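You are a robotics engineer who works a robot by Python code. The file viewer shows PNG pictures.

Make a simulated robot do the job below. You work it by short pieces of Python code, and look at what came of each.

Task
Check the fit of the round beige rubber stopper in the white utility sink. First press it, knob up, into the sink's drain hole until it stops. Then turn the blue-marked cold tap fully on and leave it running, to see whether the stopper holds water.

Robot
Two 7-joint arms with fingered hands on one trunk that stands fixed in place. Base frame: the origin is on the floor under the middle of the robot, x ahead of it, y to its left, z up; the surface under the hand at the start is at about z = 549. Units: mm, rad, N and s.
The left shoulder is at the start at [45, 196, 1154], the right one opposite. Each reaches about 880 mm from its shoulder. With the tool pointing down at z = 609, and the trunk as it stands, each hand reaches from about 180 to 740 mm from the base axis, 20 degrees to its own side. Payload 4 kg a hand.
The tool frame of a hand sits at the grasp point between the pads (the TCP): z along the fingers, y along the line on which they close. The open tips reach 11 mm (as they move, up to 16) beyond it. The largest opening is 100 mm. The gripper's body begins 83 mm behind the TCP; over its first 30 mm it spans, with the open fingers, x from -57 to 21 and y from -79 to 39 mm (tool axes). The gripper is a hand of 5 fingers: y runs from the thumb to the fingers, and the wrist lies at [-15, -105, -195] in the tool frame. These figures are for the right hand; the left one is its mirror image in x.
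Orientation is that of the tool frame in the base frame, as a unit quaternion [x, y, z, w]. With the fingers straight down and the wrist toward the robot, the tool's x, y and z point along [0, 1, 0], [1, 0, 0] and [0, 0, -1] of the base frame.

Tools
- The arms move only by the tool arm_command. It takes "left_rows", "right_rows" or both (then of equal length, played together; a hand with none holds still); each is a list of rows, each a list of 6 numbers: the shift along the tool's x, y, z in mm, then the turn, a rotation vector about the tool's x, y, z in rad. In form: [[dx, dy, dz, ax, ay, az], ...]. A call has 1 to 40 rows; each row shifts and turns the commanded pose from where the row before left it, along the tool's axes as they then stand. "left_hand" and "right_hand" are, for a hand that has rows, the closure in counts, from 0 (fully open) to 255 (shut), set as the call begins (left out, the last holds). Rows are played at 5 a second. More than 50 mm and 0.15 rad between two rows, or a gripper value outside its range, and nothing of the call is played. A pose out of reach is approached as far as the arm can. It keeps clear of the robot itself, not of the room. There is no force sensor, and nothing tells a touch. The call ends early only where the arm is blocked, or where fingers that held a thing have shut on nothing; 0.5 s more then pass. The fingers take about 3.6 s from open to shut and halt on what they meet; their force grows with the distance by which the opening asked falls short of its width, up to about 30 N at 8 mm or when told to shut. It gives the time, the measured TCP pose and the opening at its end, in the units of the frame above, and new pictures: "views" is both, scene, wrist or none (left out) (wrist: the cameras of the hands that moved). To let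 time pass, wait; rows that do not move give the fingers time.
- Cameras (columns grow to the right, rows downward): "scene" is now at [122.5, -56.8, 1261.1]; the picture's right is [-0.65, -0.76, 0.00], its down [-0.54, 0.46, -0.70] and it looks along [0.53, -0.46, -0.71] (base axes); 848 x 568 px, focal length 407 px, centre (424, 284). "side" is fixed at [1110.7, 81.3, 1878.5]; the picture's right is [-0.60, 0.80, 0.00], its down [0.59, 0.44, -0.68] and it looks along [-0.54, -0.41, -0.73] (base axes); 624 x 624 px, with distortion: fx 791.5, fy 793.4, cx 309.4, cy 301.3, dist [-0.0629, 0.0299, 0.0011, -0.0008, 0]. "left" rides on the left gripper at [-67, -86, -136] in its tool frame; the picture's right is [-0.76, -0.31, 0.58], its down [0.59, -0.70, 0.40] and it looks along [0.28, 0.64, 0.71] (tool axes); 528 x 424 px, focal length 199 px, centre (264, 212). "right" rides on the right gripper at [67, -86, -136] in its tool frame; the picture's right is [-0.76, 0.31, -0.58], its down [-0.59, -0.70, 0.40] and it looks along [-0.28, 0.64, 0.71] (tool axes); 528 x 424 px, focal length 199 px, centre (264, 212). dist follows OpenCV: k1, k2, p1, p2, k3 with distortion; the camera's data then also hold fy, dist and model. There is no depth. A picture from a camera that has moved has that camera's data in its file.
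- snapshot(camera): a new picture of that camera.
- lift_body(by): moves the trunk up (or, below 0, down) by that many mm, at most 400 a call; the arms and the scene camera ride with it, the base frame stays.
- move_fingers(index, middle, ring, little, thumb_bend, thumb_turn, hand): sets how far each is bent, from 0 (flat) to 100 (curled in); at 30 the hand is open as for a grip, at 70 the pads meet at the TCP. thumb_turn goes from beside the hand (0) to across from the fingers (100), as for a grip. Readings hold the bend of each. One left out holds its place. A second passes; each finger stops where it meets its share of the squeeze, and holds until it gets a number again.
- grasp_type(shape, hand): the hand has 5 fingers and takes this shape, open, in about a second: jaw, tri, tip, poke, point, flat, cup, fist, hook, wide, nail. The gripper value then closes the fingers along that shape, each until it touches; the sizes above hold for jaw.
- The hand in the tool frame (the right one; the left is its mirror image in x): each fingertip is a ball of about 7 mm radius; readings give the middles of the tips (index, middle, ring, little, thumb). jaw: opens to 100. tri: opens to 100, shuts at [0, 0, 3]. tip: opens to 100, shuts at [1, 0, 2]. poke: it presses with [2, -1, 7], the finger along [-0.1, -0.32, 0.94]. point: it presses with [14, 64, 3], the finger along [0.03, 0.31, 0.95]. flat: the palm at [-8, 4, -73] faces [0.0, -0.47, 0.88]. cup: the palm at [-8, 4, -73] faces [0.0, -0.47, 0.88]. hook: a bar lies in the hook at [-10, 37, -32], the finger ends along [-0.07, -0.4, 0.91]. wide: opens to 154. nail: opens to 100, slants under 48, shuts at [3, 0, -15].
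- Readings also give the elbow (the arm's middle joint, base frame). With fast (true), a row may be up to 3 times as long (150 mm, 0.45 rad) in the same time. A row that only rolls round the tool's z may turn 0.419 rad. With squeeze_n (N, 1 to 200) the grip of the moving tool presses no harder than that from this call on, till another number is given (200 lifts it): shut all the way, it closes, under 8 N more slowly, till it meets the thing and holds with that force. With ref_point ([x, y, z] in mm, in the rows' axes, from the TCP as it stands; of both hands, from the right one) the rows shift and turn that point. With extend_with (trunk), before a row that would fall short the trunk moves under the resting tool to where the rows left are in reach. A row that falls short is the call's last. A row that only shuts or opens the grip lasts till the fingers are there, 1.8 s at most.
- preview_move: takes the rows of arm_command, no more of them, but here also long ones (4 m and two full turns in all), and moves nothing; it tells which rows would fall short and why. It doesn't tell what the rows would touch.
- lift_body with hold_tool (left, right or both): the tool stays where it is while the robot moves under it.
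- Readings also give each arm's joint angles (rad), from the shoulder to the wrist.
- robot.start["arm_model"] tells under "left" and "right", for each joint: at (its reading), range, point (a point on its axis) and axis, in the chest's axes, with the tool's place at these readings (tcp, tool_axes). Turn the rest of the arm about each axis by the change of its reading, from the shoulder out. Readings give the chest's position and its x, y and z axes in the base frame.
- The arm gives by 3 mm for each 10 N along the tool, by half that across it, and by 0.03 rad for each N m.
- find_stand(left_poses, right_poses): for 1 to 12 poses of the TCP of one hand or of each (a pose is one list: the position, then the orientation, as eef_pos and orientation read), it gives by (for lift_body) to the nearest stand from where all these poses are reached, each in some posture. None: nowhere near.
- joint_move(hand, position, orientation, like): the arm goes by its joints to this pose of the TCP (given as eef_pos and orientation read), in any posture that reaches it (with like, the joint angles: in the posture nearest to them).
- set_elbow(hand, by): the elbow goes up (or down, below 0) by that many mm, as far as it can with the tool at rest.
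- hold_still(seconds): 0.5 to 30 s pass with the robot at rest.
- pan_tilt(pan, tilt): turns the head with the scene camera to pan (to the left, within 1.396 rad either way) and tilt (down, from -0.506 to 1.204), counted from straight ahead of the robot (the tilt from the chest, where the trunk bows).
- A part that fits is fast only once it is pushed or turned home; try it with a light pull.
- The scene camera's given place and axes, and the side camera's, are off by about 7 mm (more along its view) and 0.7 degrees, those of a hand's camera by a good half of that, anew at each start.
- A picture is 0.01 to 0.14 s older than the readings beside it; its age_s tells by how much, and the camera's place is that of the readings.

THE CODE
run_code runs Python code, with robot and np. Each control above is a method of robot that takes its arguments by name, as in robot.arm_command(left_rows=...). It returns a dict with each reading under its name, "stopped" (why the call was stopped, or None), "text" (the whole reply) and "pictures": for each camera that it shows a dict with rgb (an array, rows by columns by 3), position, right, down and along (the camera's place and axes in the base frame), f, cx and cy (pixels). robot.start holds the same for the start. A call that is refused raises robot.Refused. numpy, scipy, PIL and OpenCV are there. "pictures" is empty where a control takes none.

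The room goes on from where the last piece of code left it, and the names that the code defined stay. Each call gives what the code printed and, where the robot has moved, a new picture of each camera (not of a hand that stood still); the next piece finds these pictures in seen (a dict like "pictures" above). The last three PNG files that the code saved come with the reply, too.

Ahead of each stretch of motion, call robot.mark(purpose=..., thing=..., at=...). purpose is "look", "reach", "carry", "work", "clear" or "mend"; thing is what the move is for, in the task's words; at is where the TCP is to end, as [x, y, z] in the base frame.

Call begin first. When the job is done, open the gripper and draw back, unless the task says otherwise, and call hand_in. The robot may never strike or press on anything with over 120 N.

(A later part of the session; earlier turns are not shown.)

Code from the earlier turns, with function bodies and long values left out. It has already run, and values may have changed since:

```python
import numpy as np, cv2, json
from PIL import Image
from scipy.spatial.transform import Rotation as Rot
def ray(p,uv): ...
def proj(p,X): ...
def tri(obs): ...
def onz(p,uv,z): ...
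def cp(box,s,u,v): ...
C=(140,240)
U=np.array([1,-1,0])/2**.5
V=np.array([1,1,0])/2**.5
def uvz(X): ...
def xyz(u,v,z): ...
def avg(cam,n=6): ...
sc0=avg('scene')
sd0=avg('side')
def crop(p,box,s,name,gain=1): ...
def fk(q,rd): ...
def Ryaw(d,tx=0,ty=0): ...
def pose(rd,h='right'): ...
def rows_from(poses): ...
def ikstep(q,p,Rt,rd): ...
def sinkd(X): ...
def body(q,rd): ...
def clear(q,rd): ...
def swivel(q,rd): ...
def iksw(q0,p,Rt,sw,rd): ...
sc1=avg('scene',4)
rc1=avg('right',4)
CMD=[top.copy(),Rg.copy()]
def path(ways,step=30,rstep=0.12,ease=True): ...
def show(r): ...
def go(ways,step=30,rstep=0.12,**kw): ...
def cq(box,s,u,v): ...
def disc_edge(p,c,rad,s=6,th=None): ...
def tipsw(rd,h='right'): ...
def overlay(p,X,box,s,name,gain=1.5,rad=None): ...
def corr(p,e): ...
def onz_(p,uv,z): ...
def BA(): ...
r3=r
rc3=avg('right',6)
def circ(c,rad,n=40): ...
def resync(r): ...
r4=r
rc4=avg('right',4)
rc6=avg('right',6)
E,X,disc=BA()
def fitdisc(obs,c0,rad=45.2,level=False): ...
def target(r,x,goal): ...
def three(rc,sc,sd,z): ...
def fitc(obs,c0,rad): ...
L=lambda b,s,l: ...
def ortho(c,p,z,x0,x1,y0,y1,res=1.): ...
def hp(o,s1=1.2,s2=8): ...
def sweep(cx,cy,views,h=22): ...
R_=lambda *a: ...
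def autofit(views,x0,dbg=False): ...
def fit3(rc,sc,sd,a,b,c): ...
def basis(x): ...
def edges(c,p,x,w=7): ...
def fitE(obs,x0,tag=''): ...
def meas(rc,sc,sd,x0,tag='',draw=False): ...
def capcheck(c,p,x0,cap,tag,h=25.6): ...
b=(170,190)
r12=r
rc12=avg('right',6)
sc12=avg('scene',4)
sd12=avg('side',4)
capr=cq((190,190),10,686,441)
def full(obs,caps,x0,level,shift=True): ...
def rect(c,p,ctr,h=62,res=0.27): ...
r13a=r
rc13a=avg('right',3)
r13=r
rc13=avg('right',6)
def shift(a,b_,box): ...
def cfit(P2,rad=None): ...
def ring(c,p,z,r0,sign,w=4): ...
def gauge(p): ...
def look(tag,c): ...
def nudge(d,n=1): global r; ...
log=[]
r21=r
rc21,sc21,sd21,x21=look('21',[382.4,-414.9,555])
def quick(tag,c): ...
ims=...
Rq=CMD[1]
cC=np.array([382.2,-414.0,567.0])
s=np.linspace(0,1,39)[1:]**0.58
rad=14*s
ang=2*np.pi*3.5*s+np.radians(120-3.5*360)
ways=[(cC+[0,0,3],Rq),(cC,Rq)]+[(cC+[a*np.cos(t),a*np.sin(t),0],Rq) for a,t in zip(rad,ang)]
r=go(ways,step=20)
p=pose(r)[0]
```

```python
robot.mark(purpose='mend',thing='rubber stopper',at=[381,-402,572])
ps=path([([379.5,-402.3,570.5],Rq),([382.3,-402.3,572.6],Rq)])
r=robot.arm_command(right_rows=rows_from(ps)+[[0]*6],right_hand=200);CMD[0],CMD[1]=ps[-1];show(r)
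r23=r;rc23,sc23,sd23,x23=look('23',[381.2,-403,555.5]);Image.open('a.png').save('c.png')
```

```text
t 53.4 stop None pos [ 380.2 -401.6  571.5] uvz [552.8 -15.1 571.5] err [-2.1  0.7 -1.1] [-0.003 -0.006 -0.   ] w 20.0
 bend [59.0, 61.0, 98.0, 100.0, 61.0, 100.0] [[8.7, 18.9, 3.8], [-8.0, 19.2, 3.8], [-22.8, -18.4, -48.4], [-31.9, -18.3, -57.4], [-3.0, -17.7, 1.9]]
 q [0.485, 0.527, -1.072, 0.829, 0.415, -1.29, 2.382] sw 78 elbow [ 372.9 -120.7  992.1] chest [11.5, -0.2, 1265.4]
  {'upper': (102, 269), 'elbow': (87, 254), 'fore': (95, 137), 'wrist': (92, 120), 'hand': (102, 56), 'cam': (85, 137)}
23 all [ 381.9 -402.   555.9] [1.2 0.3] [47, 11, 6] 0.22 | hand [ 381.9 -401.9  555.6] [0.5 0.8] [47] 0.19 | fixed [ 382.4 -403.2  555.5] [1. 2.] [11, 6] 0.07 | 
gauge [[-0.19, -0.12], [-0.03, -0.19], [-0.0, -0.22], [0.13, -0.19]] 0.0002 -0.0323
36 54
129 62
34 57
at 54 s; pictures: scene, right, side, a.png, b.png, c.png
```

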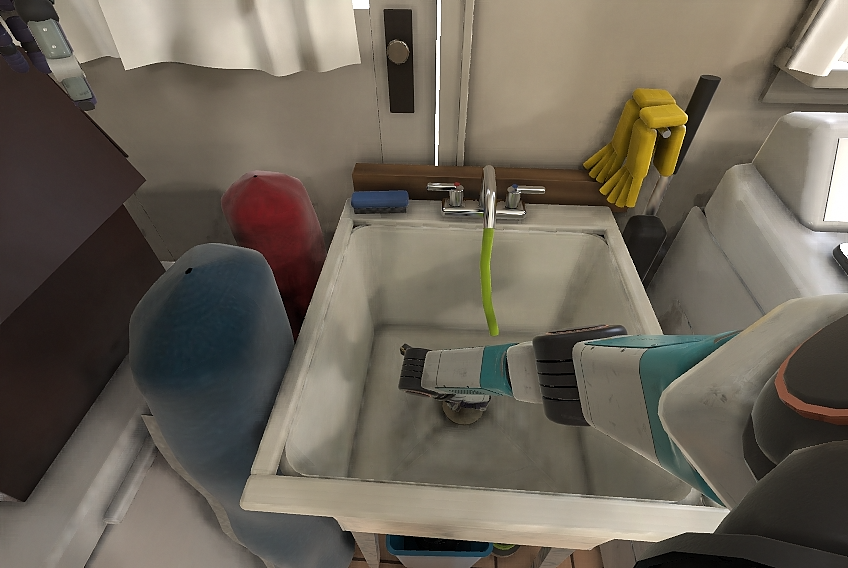

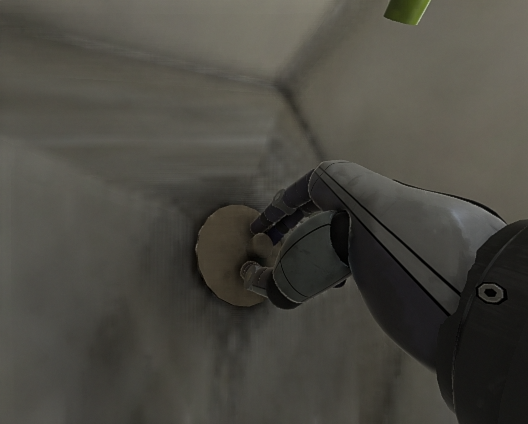

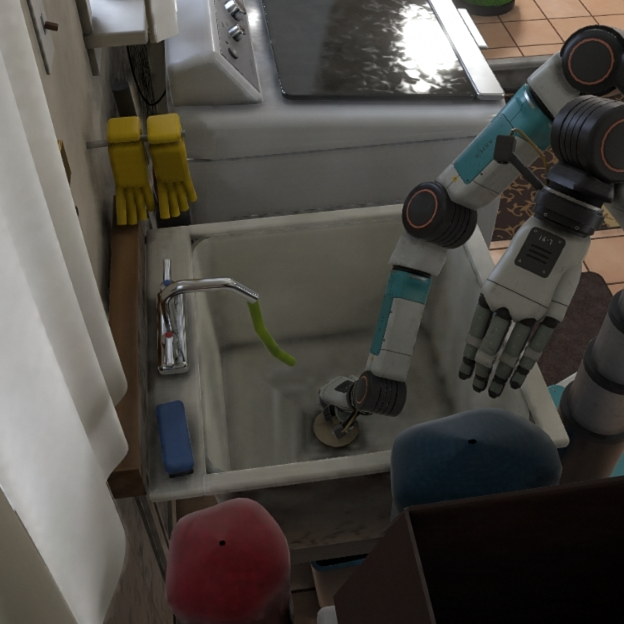

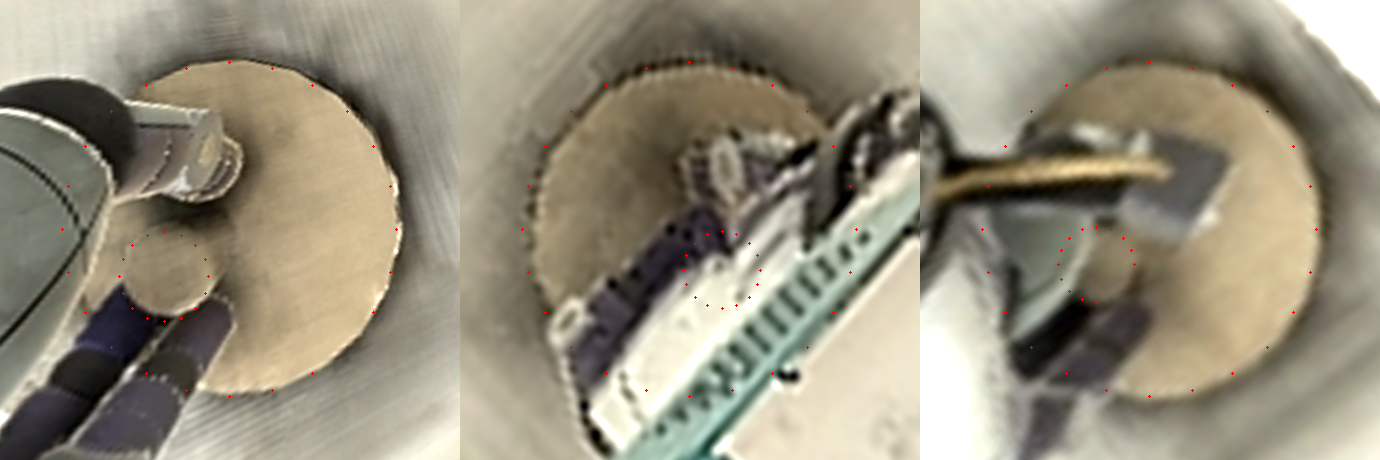

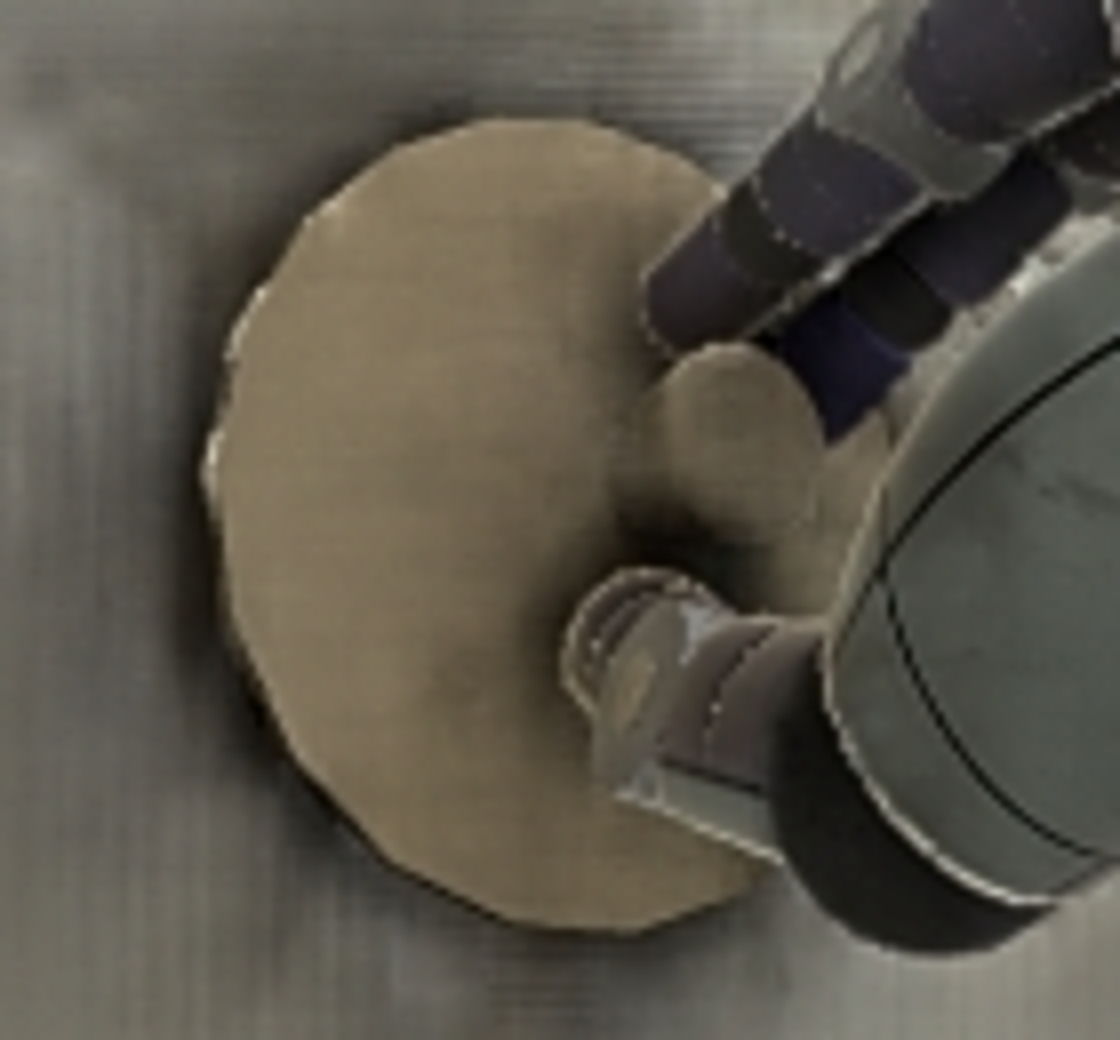

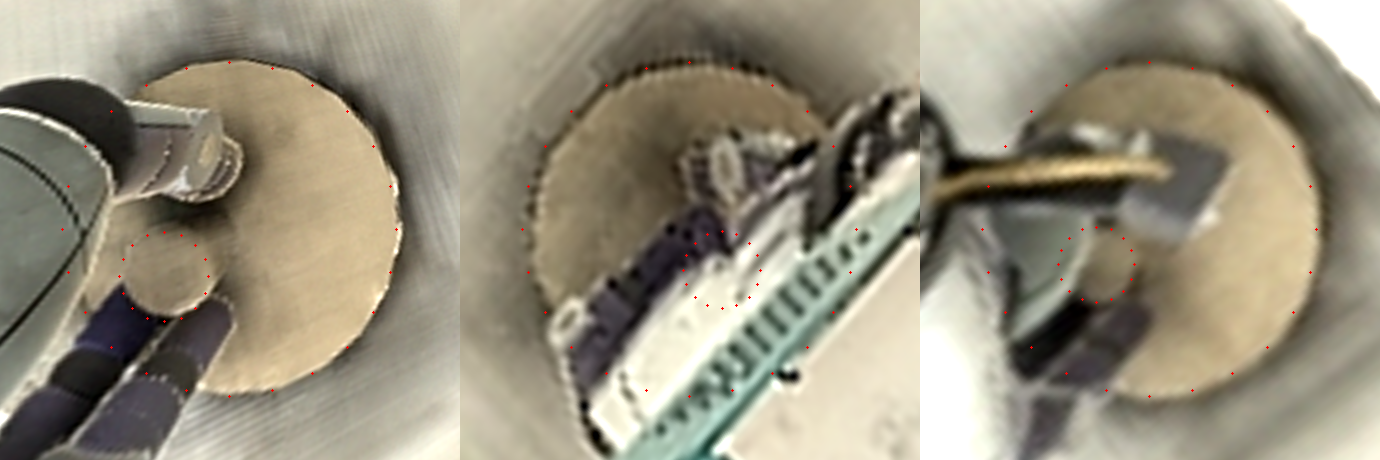

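```python
for n_,p,x,cap in [('12',rc12,[384,-426,554,0,0.],capr),('13a',rc13a,[384,-426,554,0,0.],cq((190,195),10,717,484)),('23',rc23,[382,-402,555.6,0,0.],cq(b,8,741,435)),('4',rc4,[222.3,-404.6,551.3,0,0.],cq((190,195),10,735,553))]:
    x=np.array(x,float);fitE([('right',p,edges('right',p,x))],x,n_);capcheck('right',p,x,cap,n_);print('   cam',p['position'])
for n_,rr,p in [('4',r4,rc4),('3',r3,rc3),('12',r12,rc12),('13a',r13a,rc13a),('13',r13,rc13),('23',r23,rc23),('21',r21,rc21)]:
    t,Rm=pose(rr);print(n_,(Rm.T@(p['position']-t)).round(1))
ims=[rect('right',rc13a,np.array([384,-425.5,555.6])),rect('side',sd12,np.array([384.7,-425.5,555.6])),rect('scene',sc12,np.array([384.7,-425.5,555.6])),rect('right',rc23,np.array([381.9,-402,555.6])),rect('side',sd23,np.array([382.4,-402.6,555.6])),rect('scene',sc23,np.array([382.4,-402.6,555.6]))]
Image.fromarray(np.vstack([np.hstack(ims[:3]),np.hstack(ims[3:])])).save('a.png')
```

```text
12 [ 383.  -426.6  551.8] [ 2.2 -1.1] [47] 0.21 | 12 [ 383.1 -426.4  552.1] [ 2.3 -1.3] 0.22 [-0.    0.02]
   cam [ 468.1 -349.4  711.6]
13a [ 384.1 -423.2  557.8] [-0.4 -5.1] [44] 0.15 | 13a [ 382.3 -426.5  551.3] [ 1.9 -2.1] 0.36 [0.14 0.08]
   cam [ 469.2 -359.6  707. ]
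23 [ 381.8 -402.1  555.1] [0.7 1.3] [50] 0.18 | 23 [ 381.7 -402.3  555.1] [1.9 1. ] 0.21 [0.12 0.04]
   cam [ 472.4 -340.5  704.9]
4 [ 221.7 -404.9  549.5] [0.3 0.5] [40] 0.14 | 4 [ 221.8 -404.8  549.8] [0.3 0.4] 0.14 [-0.    0.04]
   cam [ 333.8 -345.3  695.1]
4 [  67.6  -86.9 -134.3]
3 [  66.5  -84.9 -135.7]
12 [  65.3  -84.6 -134.7]
13a [  65.6  -84.  -134.6]
13 [  65.8  -83.7 -134.7]
23 [  66.4  -85.8 -135.1]
21 [  66.2  -85.5 -135.6]
39 55
35 56
127 61
36 55
34 57
129 62
at 54 s; pictures: a.png
```

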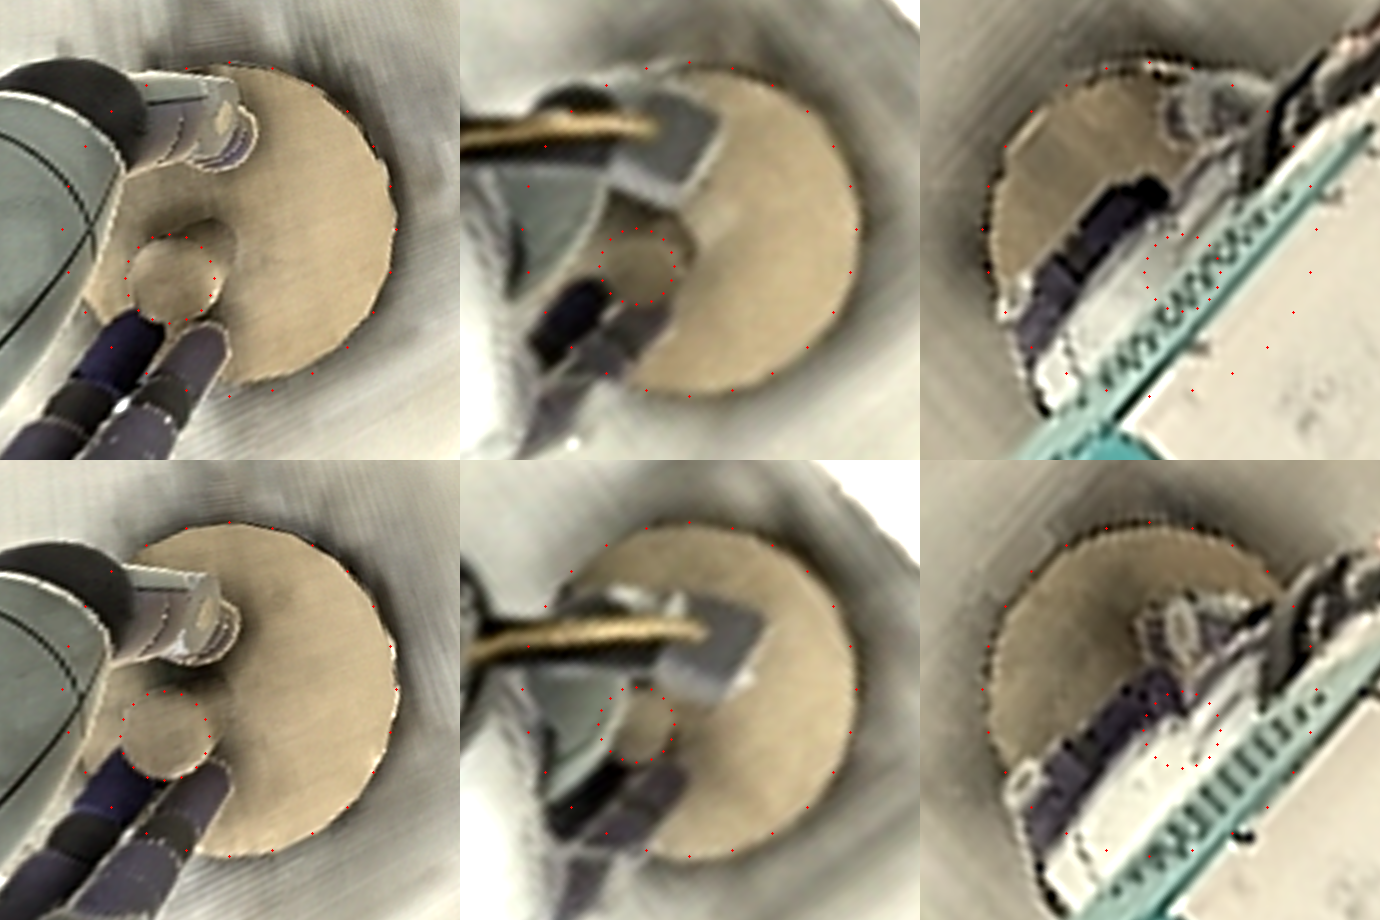

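```python
robot.mark(purpose='mend',thing='rubber stopper',at=[381,-414,575])
r=robot.arm_command(right_rows=[[0]*6],right_hand=242,squeeze_n=10);show(r)
sh=np.array([0.4,-12.7,0]);c0=CMD[0]+sh
r=go([(CMD[0]+sh*0.25+[0,0,8],Rq),(c0+[0,1,16],Rq),(c0+[0,0,17],Rq),(c0+[0,0,9],Rq),(c0+[0,0,3],Rq)],step=14)
r24=r;rc24,sc24,sd24,x24=look('24',[382.5,-414.9,558.5])
```

```text
t 55.3 stop None pos [ 380.2 -401.4  571.9] uvz [552.7 -15.  571.9] err [-2.1  0.9 -0.7] [-0.003 -0.006 -0.   ] w 9.1
 bend [66.0, 71.0, 96.0, 100.0, 66.0, 100.0] [[9.6, 12.2, 3.2], [-8.8, 6.3, 2.2], [-22.8, -17.7, -46.7], [-31.5, -17.2, -55.3], [0.4, -13.1, 3.2]]
 q [0.485, 0.527, -1.072, 0.831, 0.415, -1.292, 2.382] sw 78 elbow [ 371.8 -117.4  992.7] chest [11.4, 0.0, 1265.5]
  {'upper': (102, 269), 'elbow': (87, 254), 'fore': (95, 137), 'wrist': (91, 121), 'hand': (101, 56), 'cam': (85, 138)}
t 56.8 stop None pos [ 380.  -413.7  573.7] uvz [561.2 -23.8 573.7] err [-2.7  1.3 -1.9] [-0.001 -0.006 -0.   ] w 6.6
 bend [66.0, 70.0, 100.0, 100.0, 66.0, 100.0] [[9.4, 11.6, 3.3], [-8.8, 6.1, 3.8], [-22.7, -18.8, -54.9], [-32.1, -17.4, -61.7], [-0.7, -13.2, 2.1]]
 q [0.482, 0.546, -1.056, 0.834, 0.419, -1.283, 2.361] sw 79 elbow [ 372.2 -125.6  992.4] chest [11.5, -0.3, 1265.5]
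  {'upper': (106, 267), 'elbow': (91, 252), 'fore': (101, 126), 'wrist': (99, 109), 'hand': (110, 45), 'cam': (94, 126)}
24 all [ 382.8 -414.2  558.1] [-0.4 -0.7] [44, 31, 19] 0.26 | hand [ 382.6 -414.1  556.8] [-2.9  0.7] [44] 0.23 | fixed [ 383.1 -415.   558.7] [-1.6  1.2] [31, 19] 0.17 | 
gauge [[-0.13, -0.0], [-0.09, -0.18], [-0.1, -0.12], [0.13, -0.22]] 0.0002 -0.0323
36 55
128 61
34 56
at 57 s; pictures: scene, right, side, a.png, b.png
```

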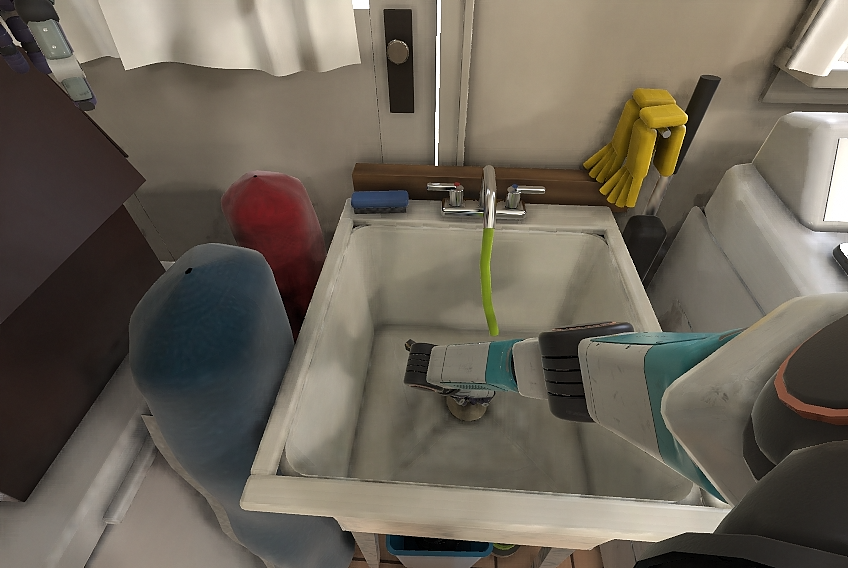

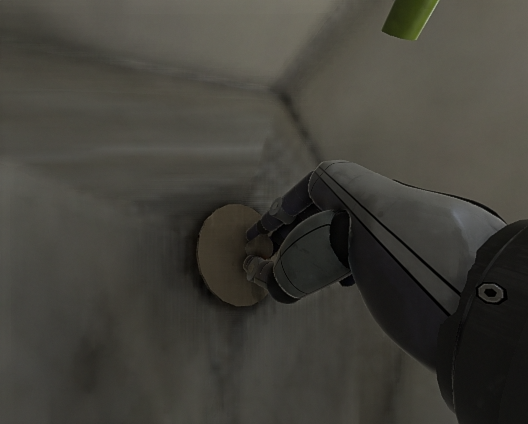

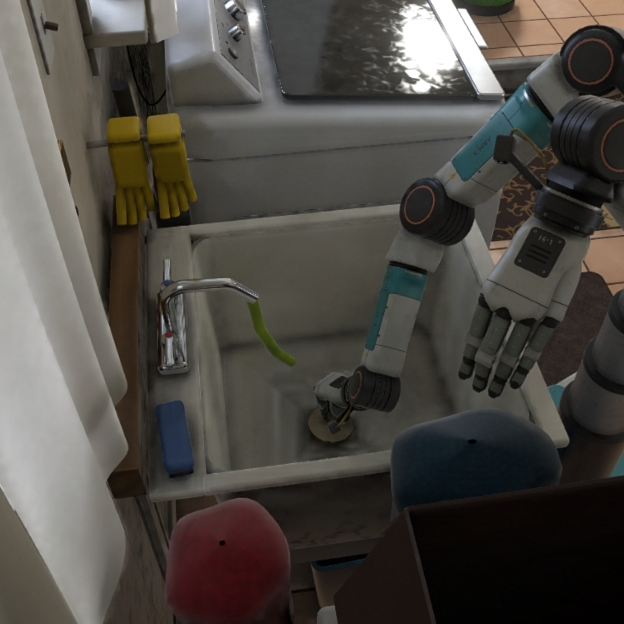

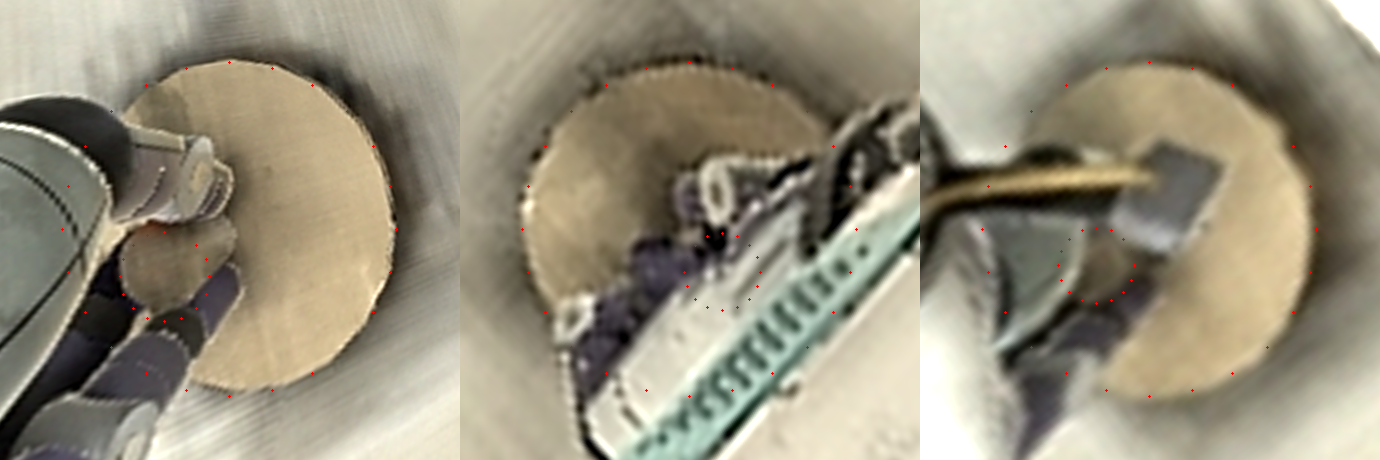

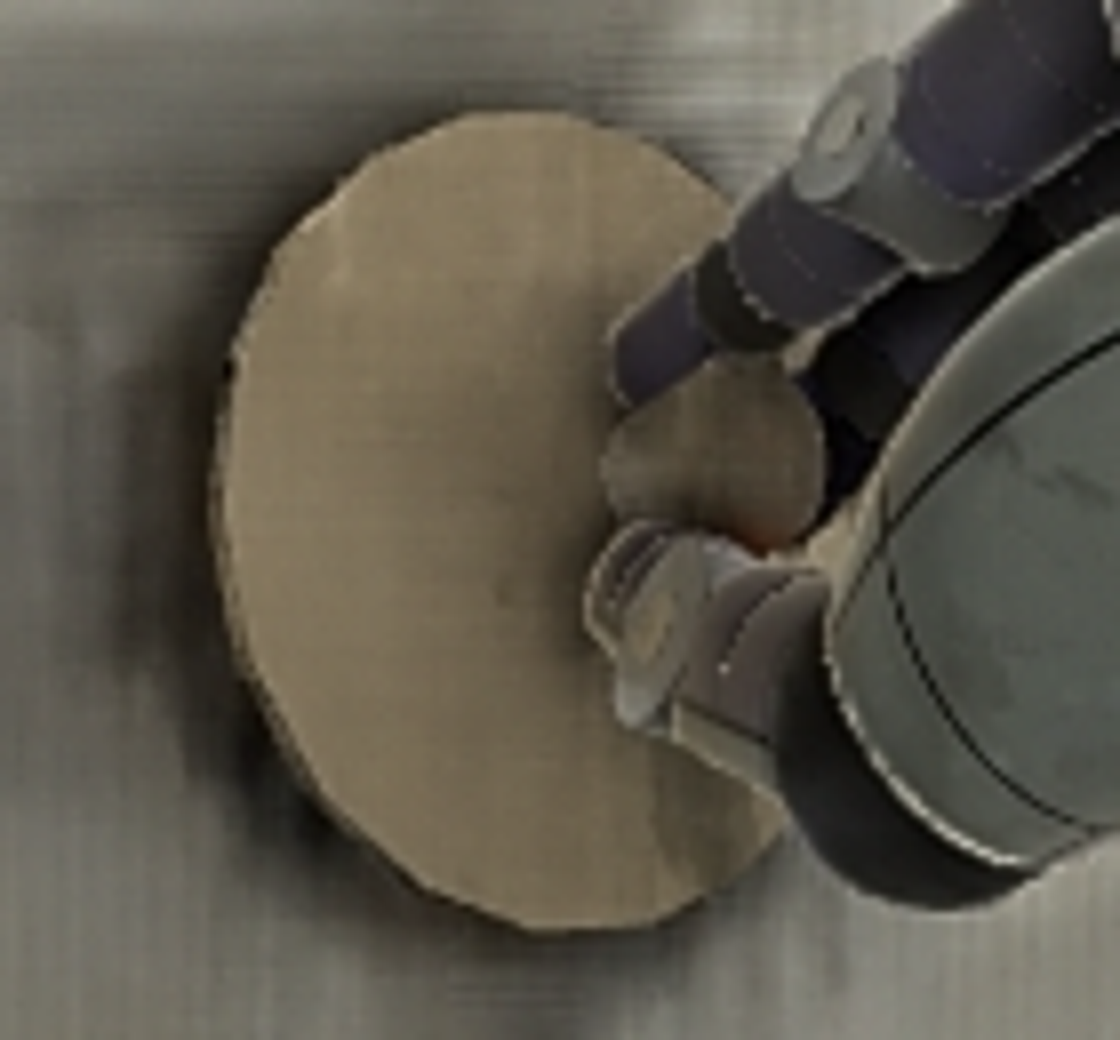

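```python
robot.mark(purpose='work',thing='rubber stopper',at=[381,-414,570])
Rq=Rot.from_euler('xy',[1.0,2.3],degrees=True).as_matrix()@CMD[1]
cN=CMD[0]+[0.4,-0.5,-4]
r=go([(cN+[0,0,2.5],Rq),(cN+[0,0,-1.5],Rq),(cN-5.5*U+[0,0,-18.5],Rq)],step=4.5)
if r['stopped']: resync(r)
r25=r;rc25,sc25,sd25,x25=look('25',[382.5,-414.9,554])
```

```text
t 58.4 stop None pos [ 382.1 -416.9  571.5] uvz [565.  -24.6 571.5] err [ 2.9 -5.3 18.4] [-0.01  -0.013 -0.004] w 11.8
 bend [68.0, 71.0, 100.0, 100.0, 65.0, 100.0] [[9.0, 10.7, 2.9], [-8.8, 4.5, 2.5], [-22.7, -18.8, -54.9], [-32.1, -17.4, -61.7], [-2.1, -14.2, 2.2]]
 q [0.513, 0.497, -1.044, 0.714, 0.435, -1.257, 2.29] sw 78 elbow [ 370.7 -103.9  994.6] chest [7.5, 2.4, 1265.4]
  {'upper': (102, 269), 'elbow': (87, 254), 'fore': (97, 122), 'wrist': (95, 104), 'hand': (107, 43), 'cam': (92, 126)}
25 all [ 384.2 -415.7  554.9] [0.1 1.1] [58, 29, 11] 0.19 | hand [ 384.1 -415.8  554.8] [0.4 1.1] [58] 0.19 | fixed [ 384.  -415.1  553.9] [2.4 0.5] [29, 11] 0.14 | 
gauge [[1.32, 1.4], [0.78, -0.61], [1.08, -2.26], [-1.45, 0.66]] -0.0023 -0.0296
32 54
128 61
34 56
at 58 s; pictures: scene, right, side, a.png, b.png
```

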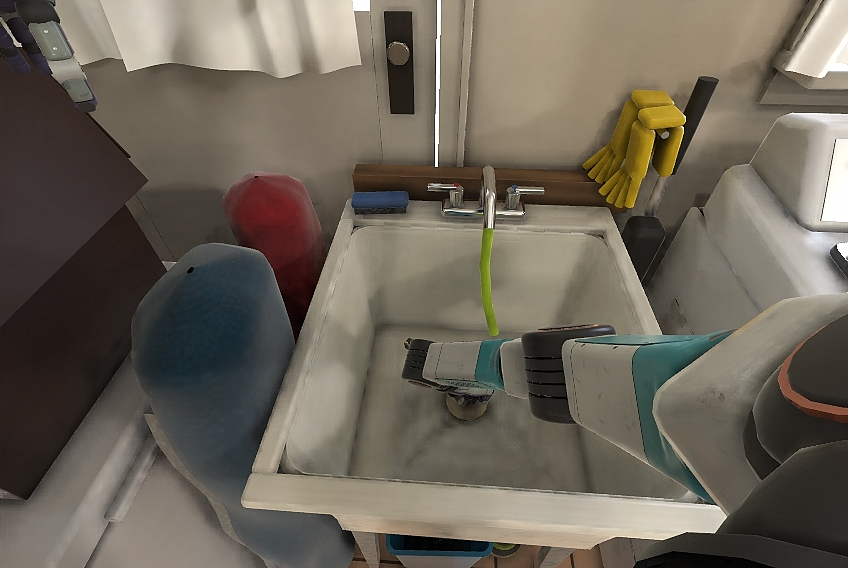

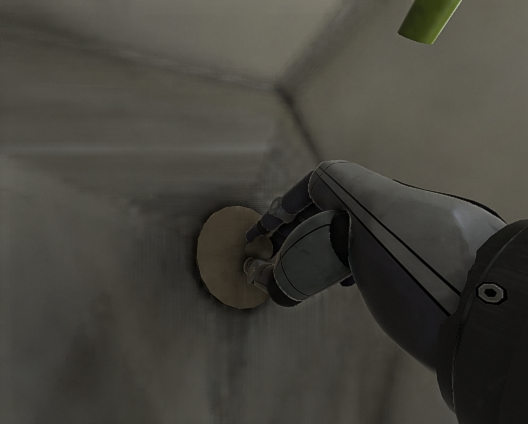

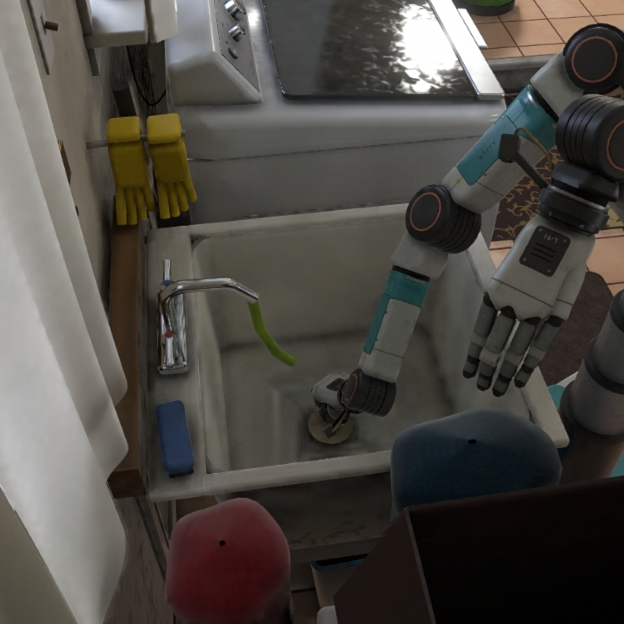

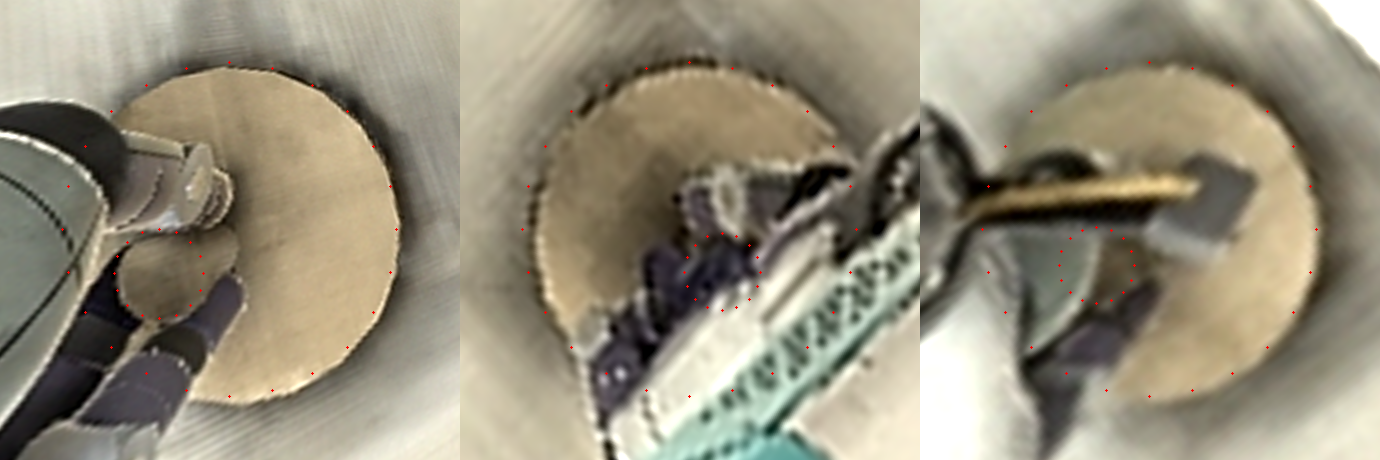

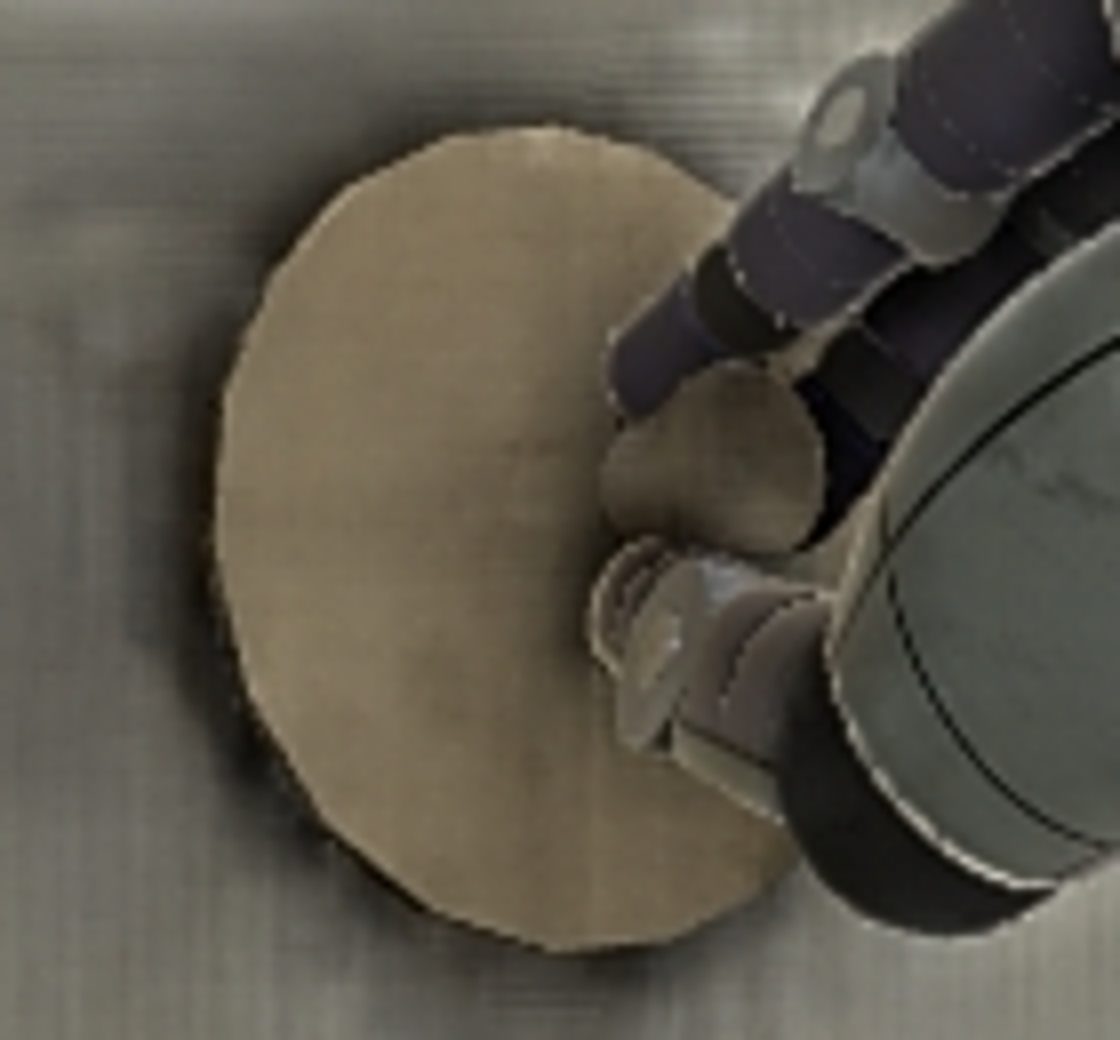

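```python
crop(sd0,(105,240,275,390),7,'a.png',1.9)
crop(sc0,(480,100,590,185),11,'b.png',1.3)
crop(sc1,(470,155,570,235),12,'c.png',1.2)
```

```text
at 58 s; pictures: a.png, b.png, c.png
```

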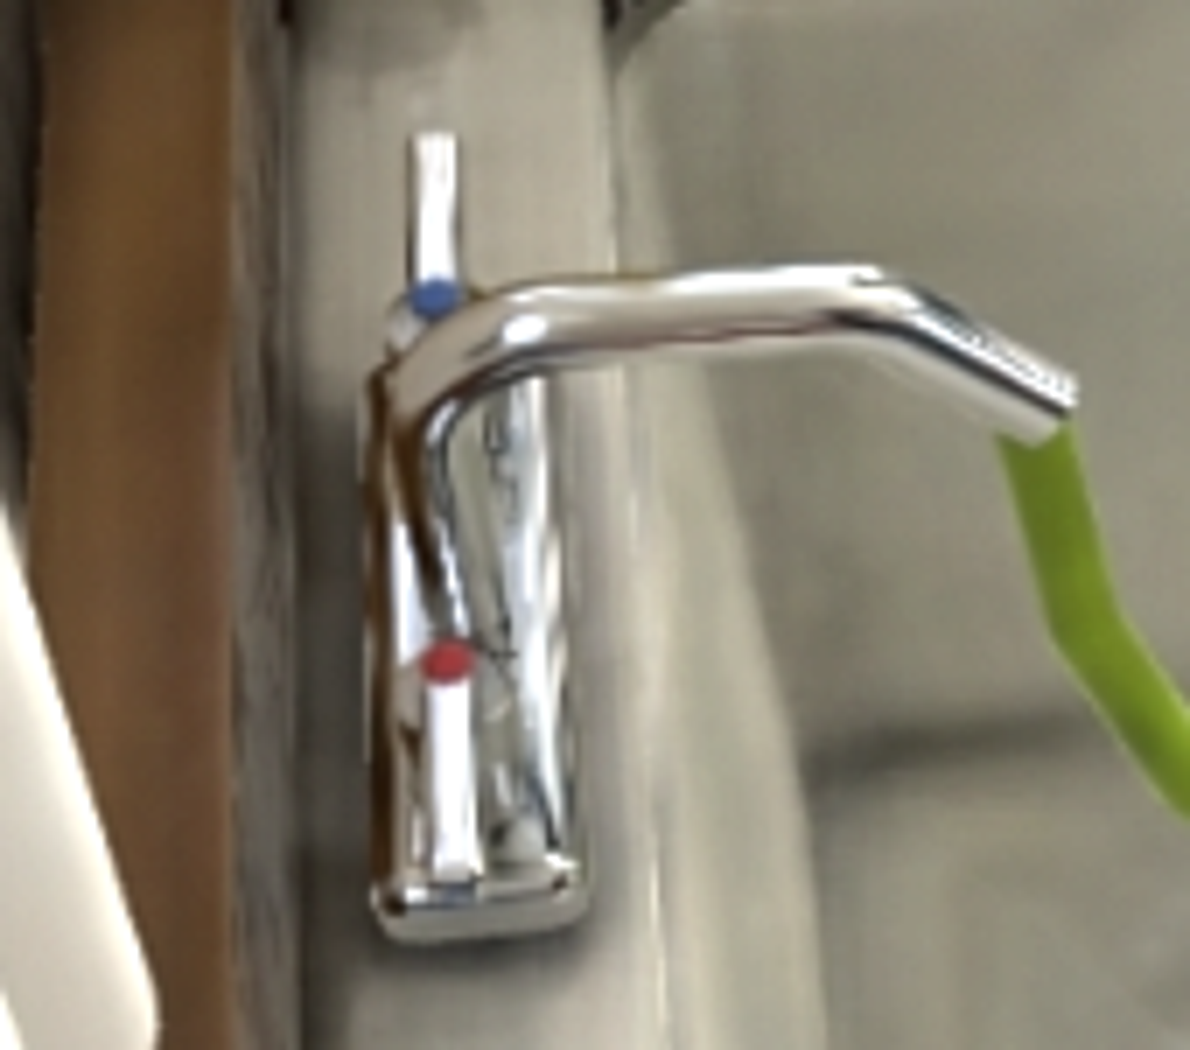

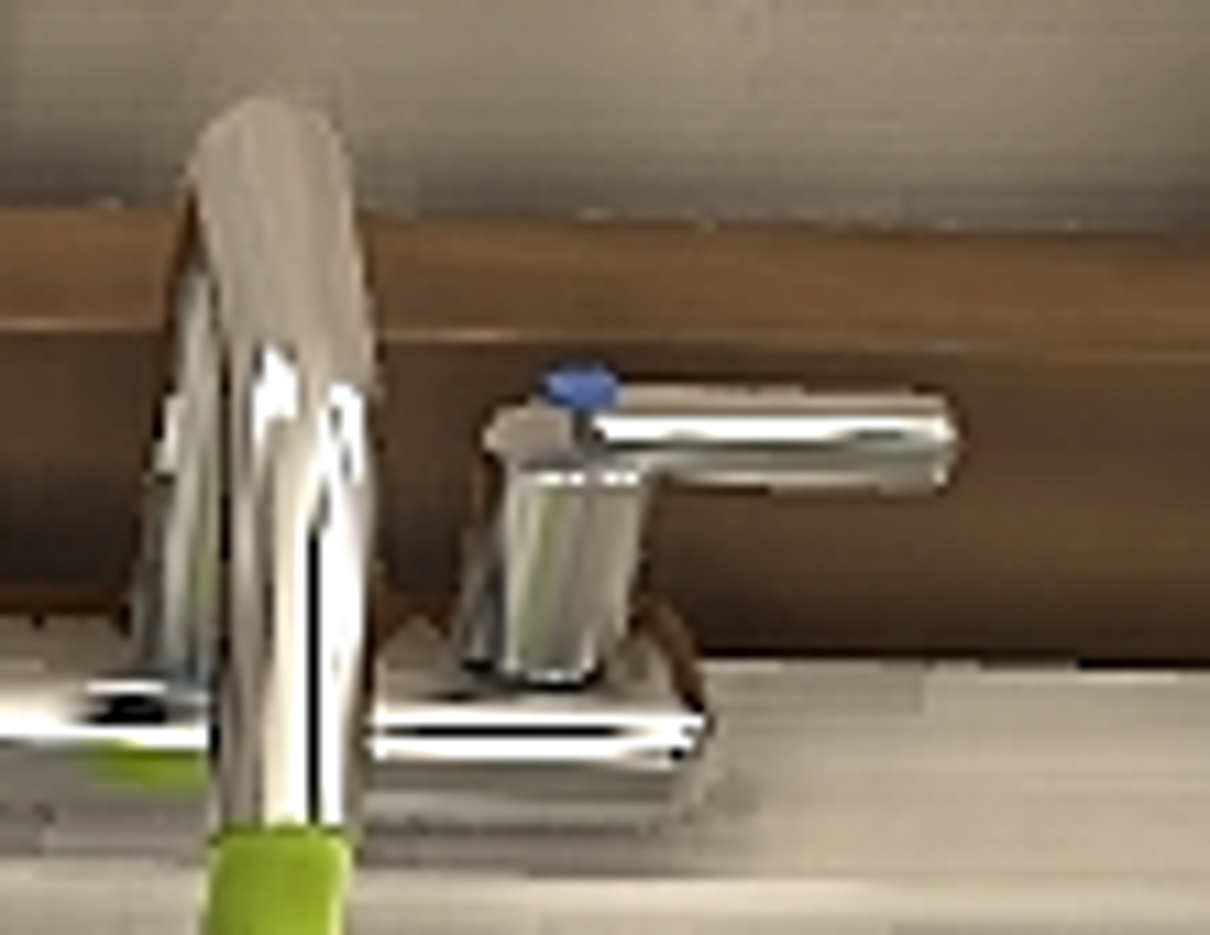

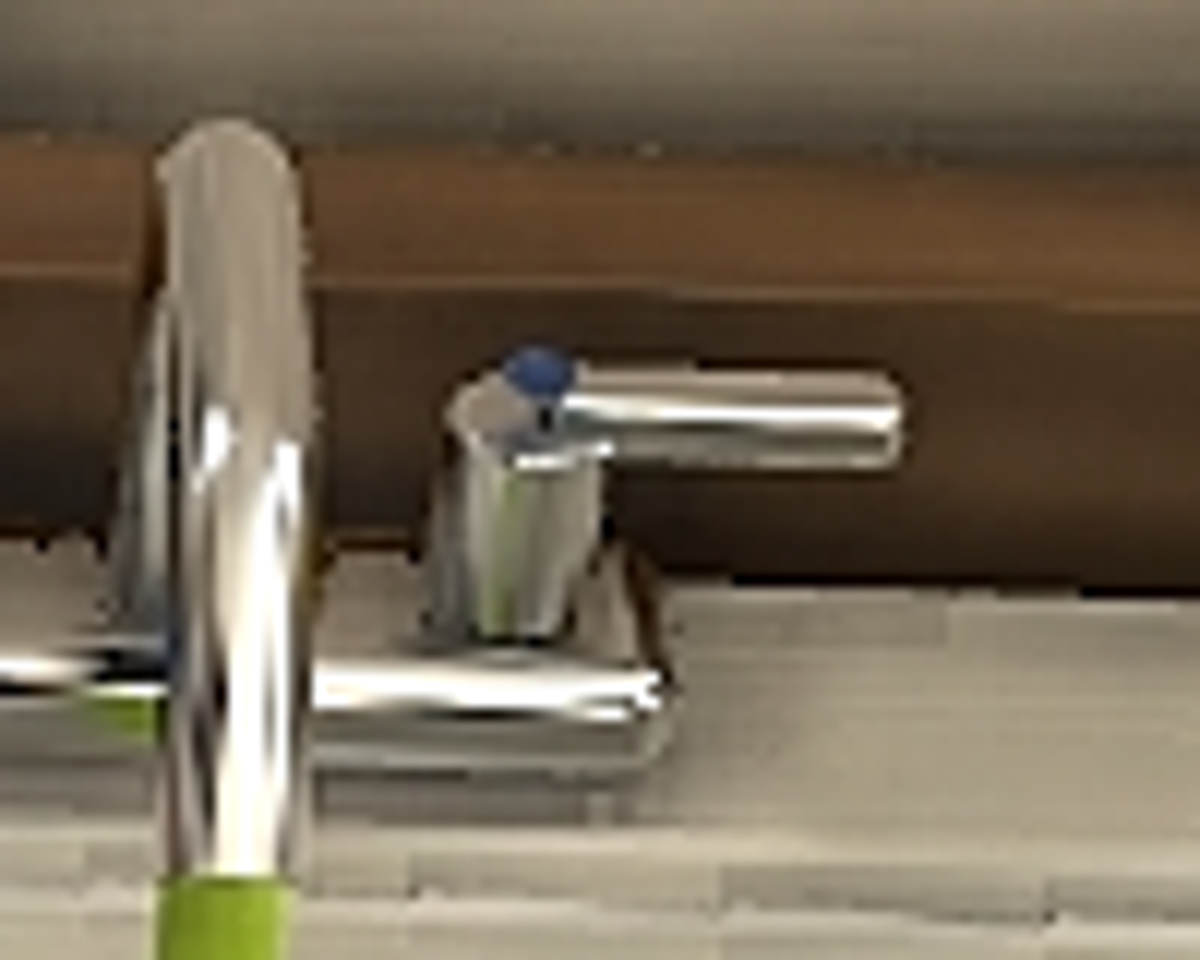

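```python
qs0,qs1,qd=corr(sc0,E[0]),corr(sc1,E[0]),corr(sd0,E[1])
bd,b0,b1=(105,240),(480,100),(470,155)
def onv(p,uv,v):
    o,d=ray(p,uv);return o+d*(v-o@V)/(d@V)
def onu(p,uv,u):
    o,d=ray(p,uv);return o+d*(u-o@U)/(d@U)
print('lever end top',uvz(tri([(qd,cq(bd,7,435,133)),(qs0,cq(b0,11,945,408)),(qs1,cq(b1,12,893,388))])[0]))
print('lever bottom front',uvz(onu(qs0,cq(b0,11,850,490),829)),uvz(onu(qs1,cq(b1,12,800,468),829)))
print('lever width',uvz(onz(qd,cq(bd,7,410,200),930)),uvz(onz(qd,cq(bd,7,462,200),926)))
def edge_uz(obs):
    A_=[];b_=[]
    for p,uv in obs:
        o,d=ray(p,uv);n=np.array([d[2],-(d@U)]);n/=np.linalg.norm(n);A_.append(n);b_.append(n@[o@U,o[2]])
    return np.linalg.lstsq(np.array(A_),np.array(b_),rcond=None)[0].round(1)
print('ledge front top',edge_uz([(qd,cq(bd,7,228,200)),(qs0,cq(b0,11,800,345)),(qs1,cq(b1,12,800,294))]))
print('ledge back top',edge_uz([(qd,cq(bd,7,40,200)),(qs0,cq(b0,11,800,226)),(qs1,cq(b1,12,800,155))]))
print('deck back',edge_uz([(qd,cq(bd,7,298,200)),(qs0,cq(b0,11,800,662)),(qs1,cq(b1,12,800,588))]))
SP=[uvz(onv(qd,cq(bd,7,*u),-34.5)) for u in [(445,600),(410,420),(450,350),(530,322),(700,308),(870,300),(1050,415),(1080,630)]]+[uvz(onv(qd,cq(C,4,545,445),-50))]
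print(np.array(SP))
print('hose end',uvz(tri([(qd,cq(C,4,612,490)),(corr(rc6,E[2]),(342,72)),(corr(rc1,E[2]),(69,135))])[0]))
print('gloves',uvz(tri([(qd,(122,224)),(qs0,(610,116))])[0]),uvz(tri([(qd,(192,203)),(qs0,(665,155))])[0]),'rod',uvz(tri([(qd,(184,133)),(qs0,(715,62)),(qs1,(667,134))])[0]))
```

```text
lever end top [ 833.9 -149.8  930.8]
lever bottom front [ 829.  -137.1  918.9] [ 829.  -136.6  918.9]
lever width [ 840.2 -127.   930. ] [ 828.1 -129.2  926. ]
ledge front top [886.1 917.1]
ledge back top [931.9 918. ]
deck back [877.  863.1]
[[839.5 -34.5 888.4]
 [839.  -34.5 951. ]
 [827.1 -34.5 972.3]
 [808.3 -34.5 978.5]
 [770.3 -34.5 977.1]
 [732.2 -34.5 973.8]
 [693.8 -34.5 929.3]
 [690.8 -34.5 851.7]
 [662.8 -50.  770.2]]
hose end [631.  -68.  710.1]
gloves [ 910.7 -242.5  937.7] [ 785.9 -302.8  924. ] rod [ 782.4 -313.  1069.4]
at 58 s; pictures: none, as the robot has not moved
```

```python
HOSE=np.vstack([np.linspace(xyz(*a),xyz(*c),6) for a,c in zip([(631,-68,710),(663,-50,770),(691,-36,852),(694,-35,929),(732,-35,974),(808,-35,979),(839,-35,951)],[(663,-50,770),(691,-36,852),(694,-35,929),(732,-35,974),(808,-35,979),(839,-35,951),(839,-35,880)])])
robot.mark(purpose='clear',thing='rubber stopper',at=[381,-415,572])
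r=go([(cN-1.0*U+[0,0,-0.5],Rq)],step=6.5)
r=robot.arm_command(right_rows=[[0]*6]*2,right_hand=185);show(r)
r26=r;rc26,sc26,sd26,x26=look('26',[382.6,-414.9,555.5])
```

```text
t 59.5 stop None pos [ 380.5 -414.4  571.6] uvz [562.1 -24.  571.6] err [-1.9  0.4  0.5] [-0.001 -0.01   0.   ] w 7.6
 bend [66.0, 71.0, 100.0, 100.0, 66.0, 100.0] [[9.4, 12.5, 2.8], [-8.9, 6.1, 1.8], [-22.7, -18.8, -54.9], [-32.1, -17.4, -61.7], [-1.3, -11.6, 2.3]]
 q [0.513, 0.524, -1.082, 0.763, 0.469, -1.269, 2.309] sw 80 elbow [ 373.  -110.8  995.1] chest [9.6, 0.8, 1266.6]
  {'upper': (108, 271), 'elbow': (93, 256), 'fore': (102, 126), 'wrist': (97, 108), 'hand': (108, 40), 'cam': (93, 124)}
t 61.4 stop None pos [ 380.2 -413.9  570.9] uvz [561.5 -23.8 570.9] err [-2.2  0.9 -0.2] [ 0.001 -0.008  0.   ] w 31.0
 bend [57.0, 59.0, 93.0, 96.0, 58.0, 100.0] [[9.5, 22.7, 4.4], [-8.8, 20.5, 2.6], [-23.1, -15.9, -40.9], [-33.1, -14.8, -49.3], [-0.2, -22.1, 2.3]]
 q [0.513, 0.522, -1.082, 0.759, 0.469, -1.265, 2.309] sw 80 elbow [ 374.4 -109.   994.4] chest [9.7, 0.6, 1266.9]
  {'upper': (107, 271), 'elbow': (92, 256), 'fore': (102, 126), 'wrist': (97, 108), 'hand': (109, 41), 'cam': (93, 124)}
26 all [ 382.6 -415.3  554.2] [ 1.8 -1.1] [45, 8, 3] 0.21 | hand [ 382.8 -414.9  554.9] [ 1.4 -1.3] [45] 0.22 | fixed [ 385.1 -416.9  556.6] [-2.8  9.5] [8, 3] 0.14 | 
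gauge [[0.11, 0.22], [0.03, -0.06], [0.12, -0.15], [-0.04, -0.01]] 0.0 -0.0321
34 54
128 61
34 56
at 61 s; pictures: scene, right, side, a.png, b.png
```

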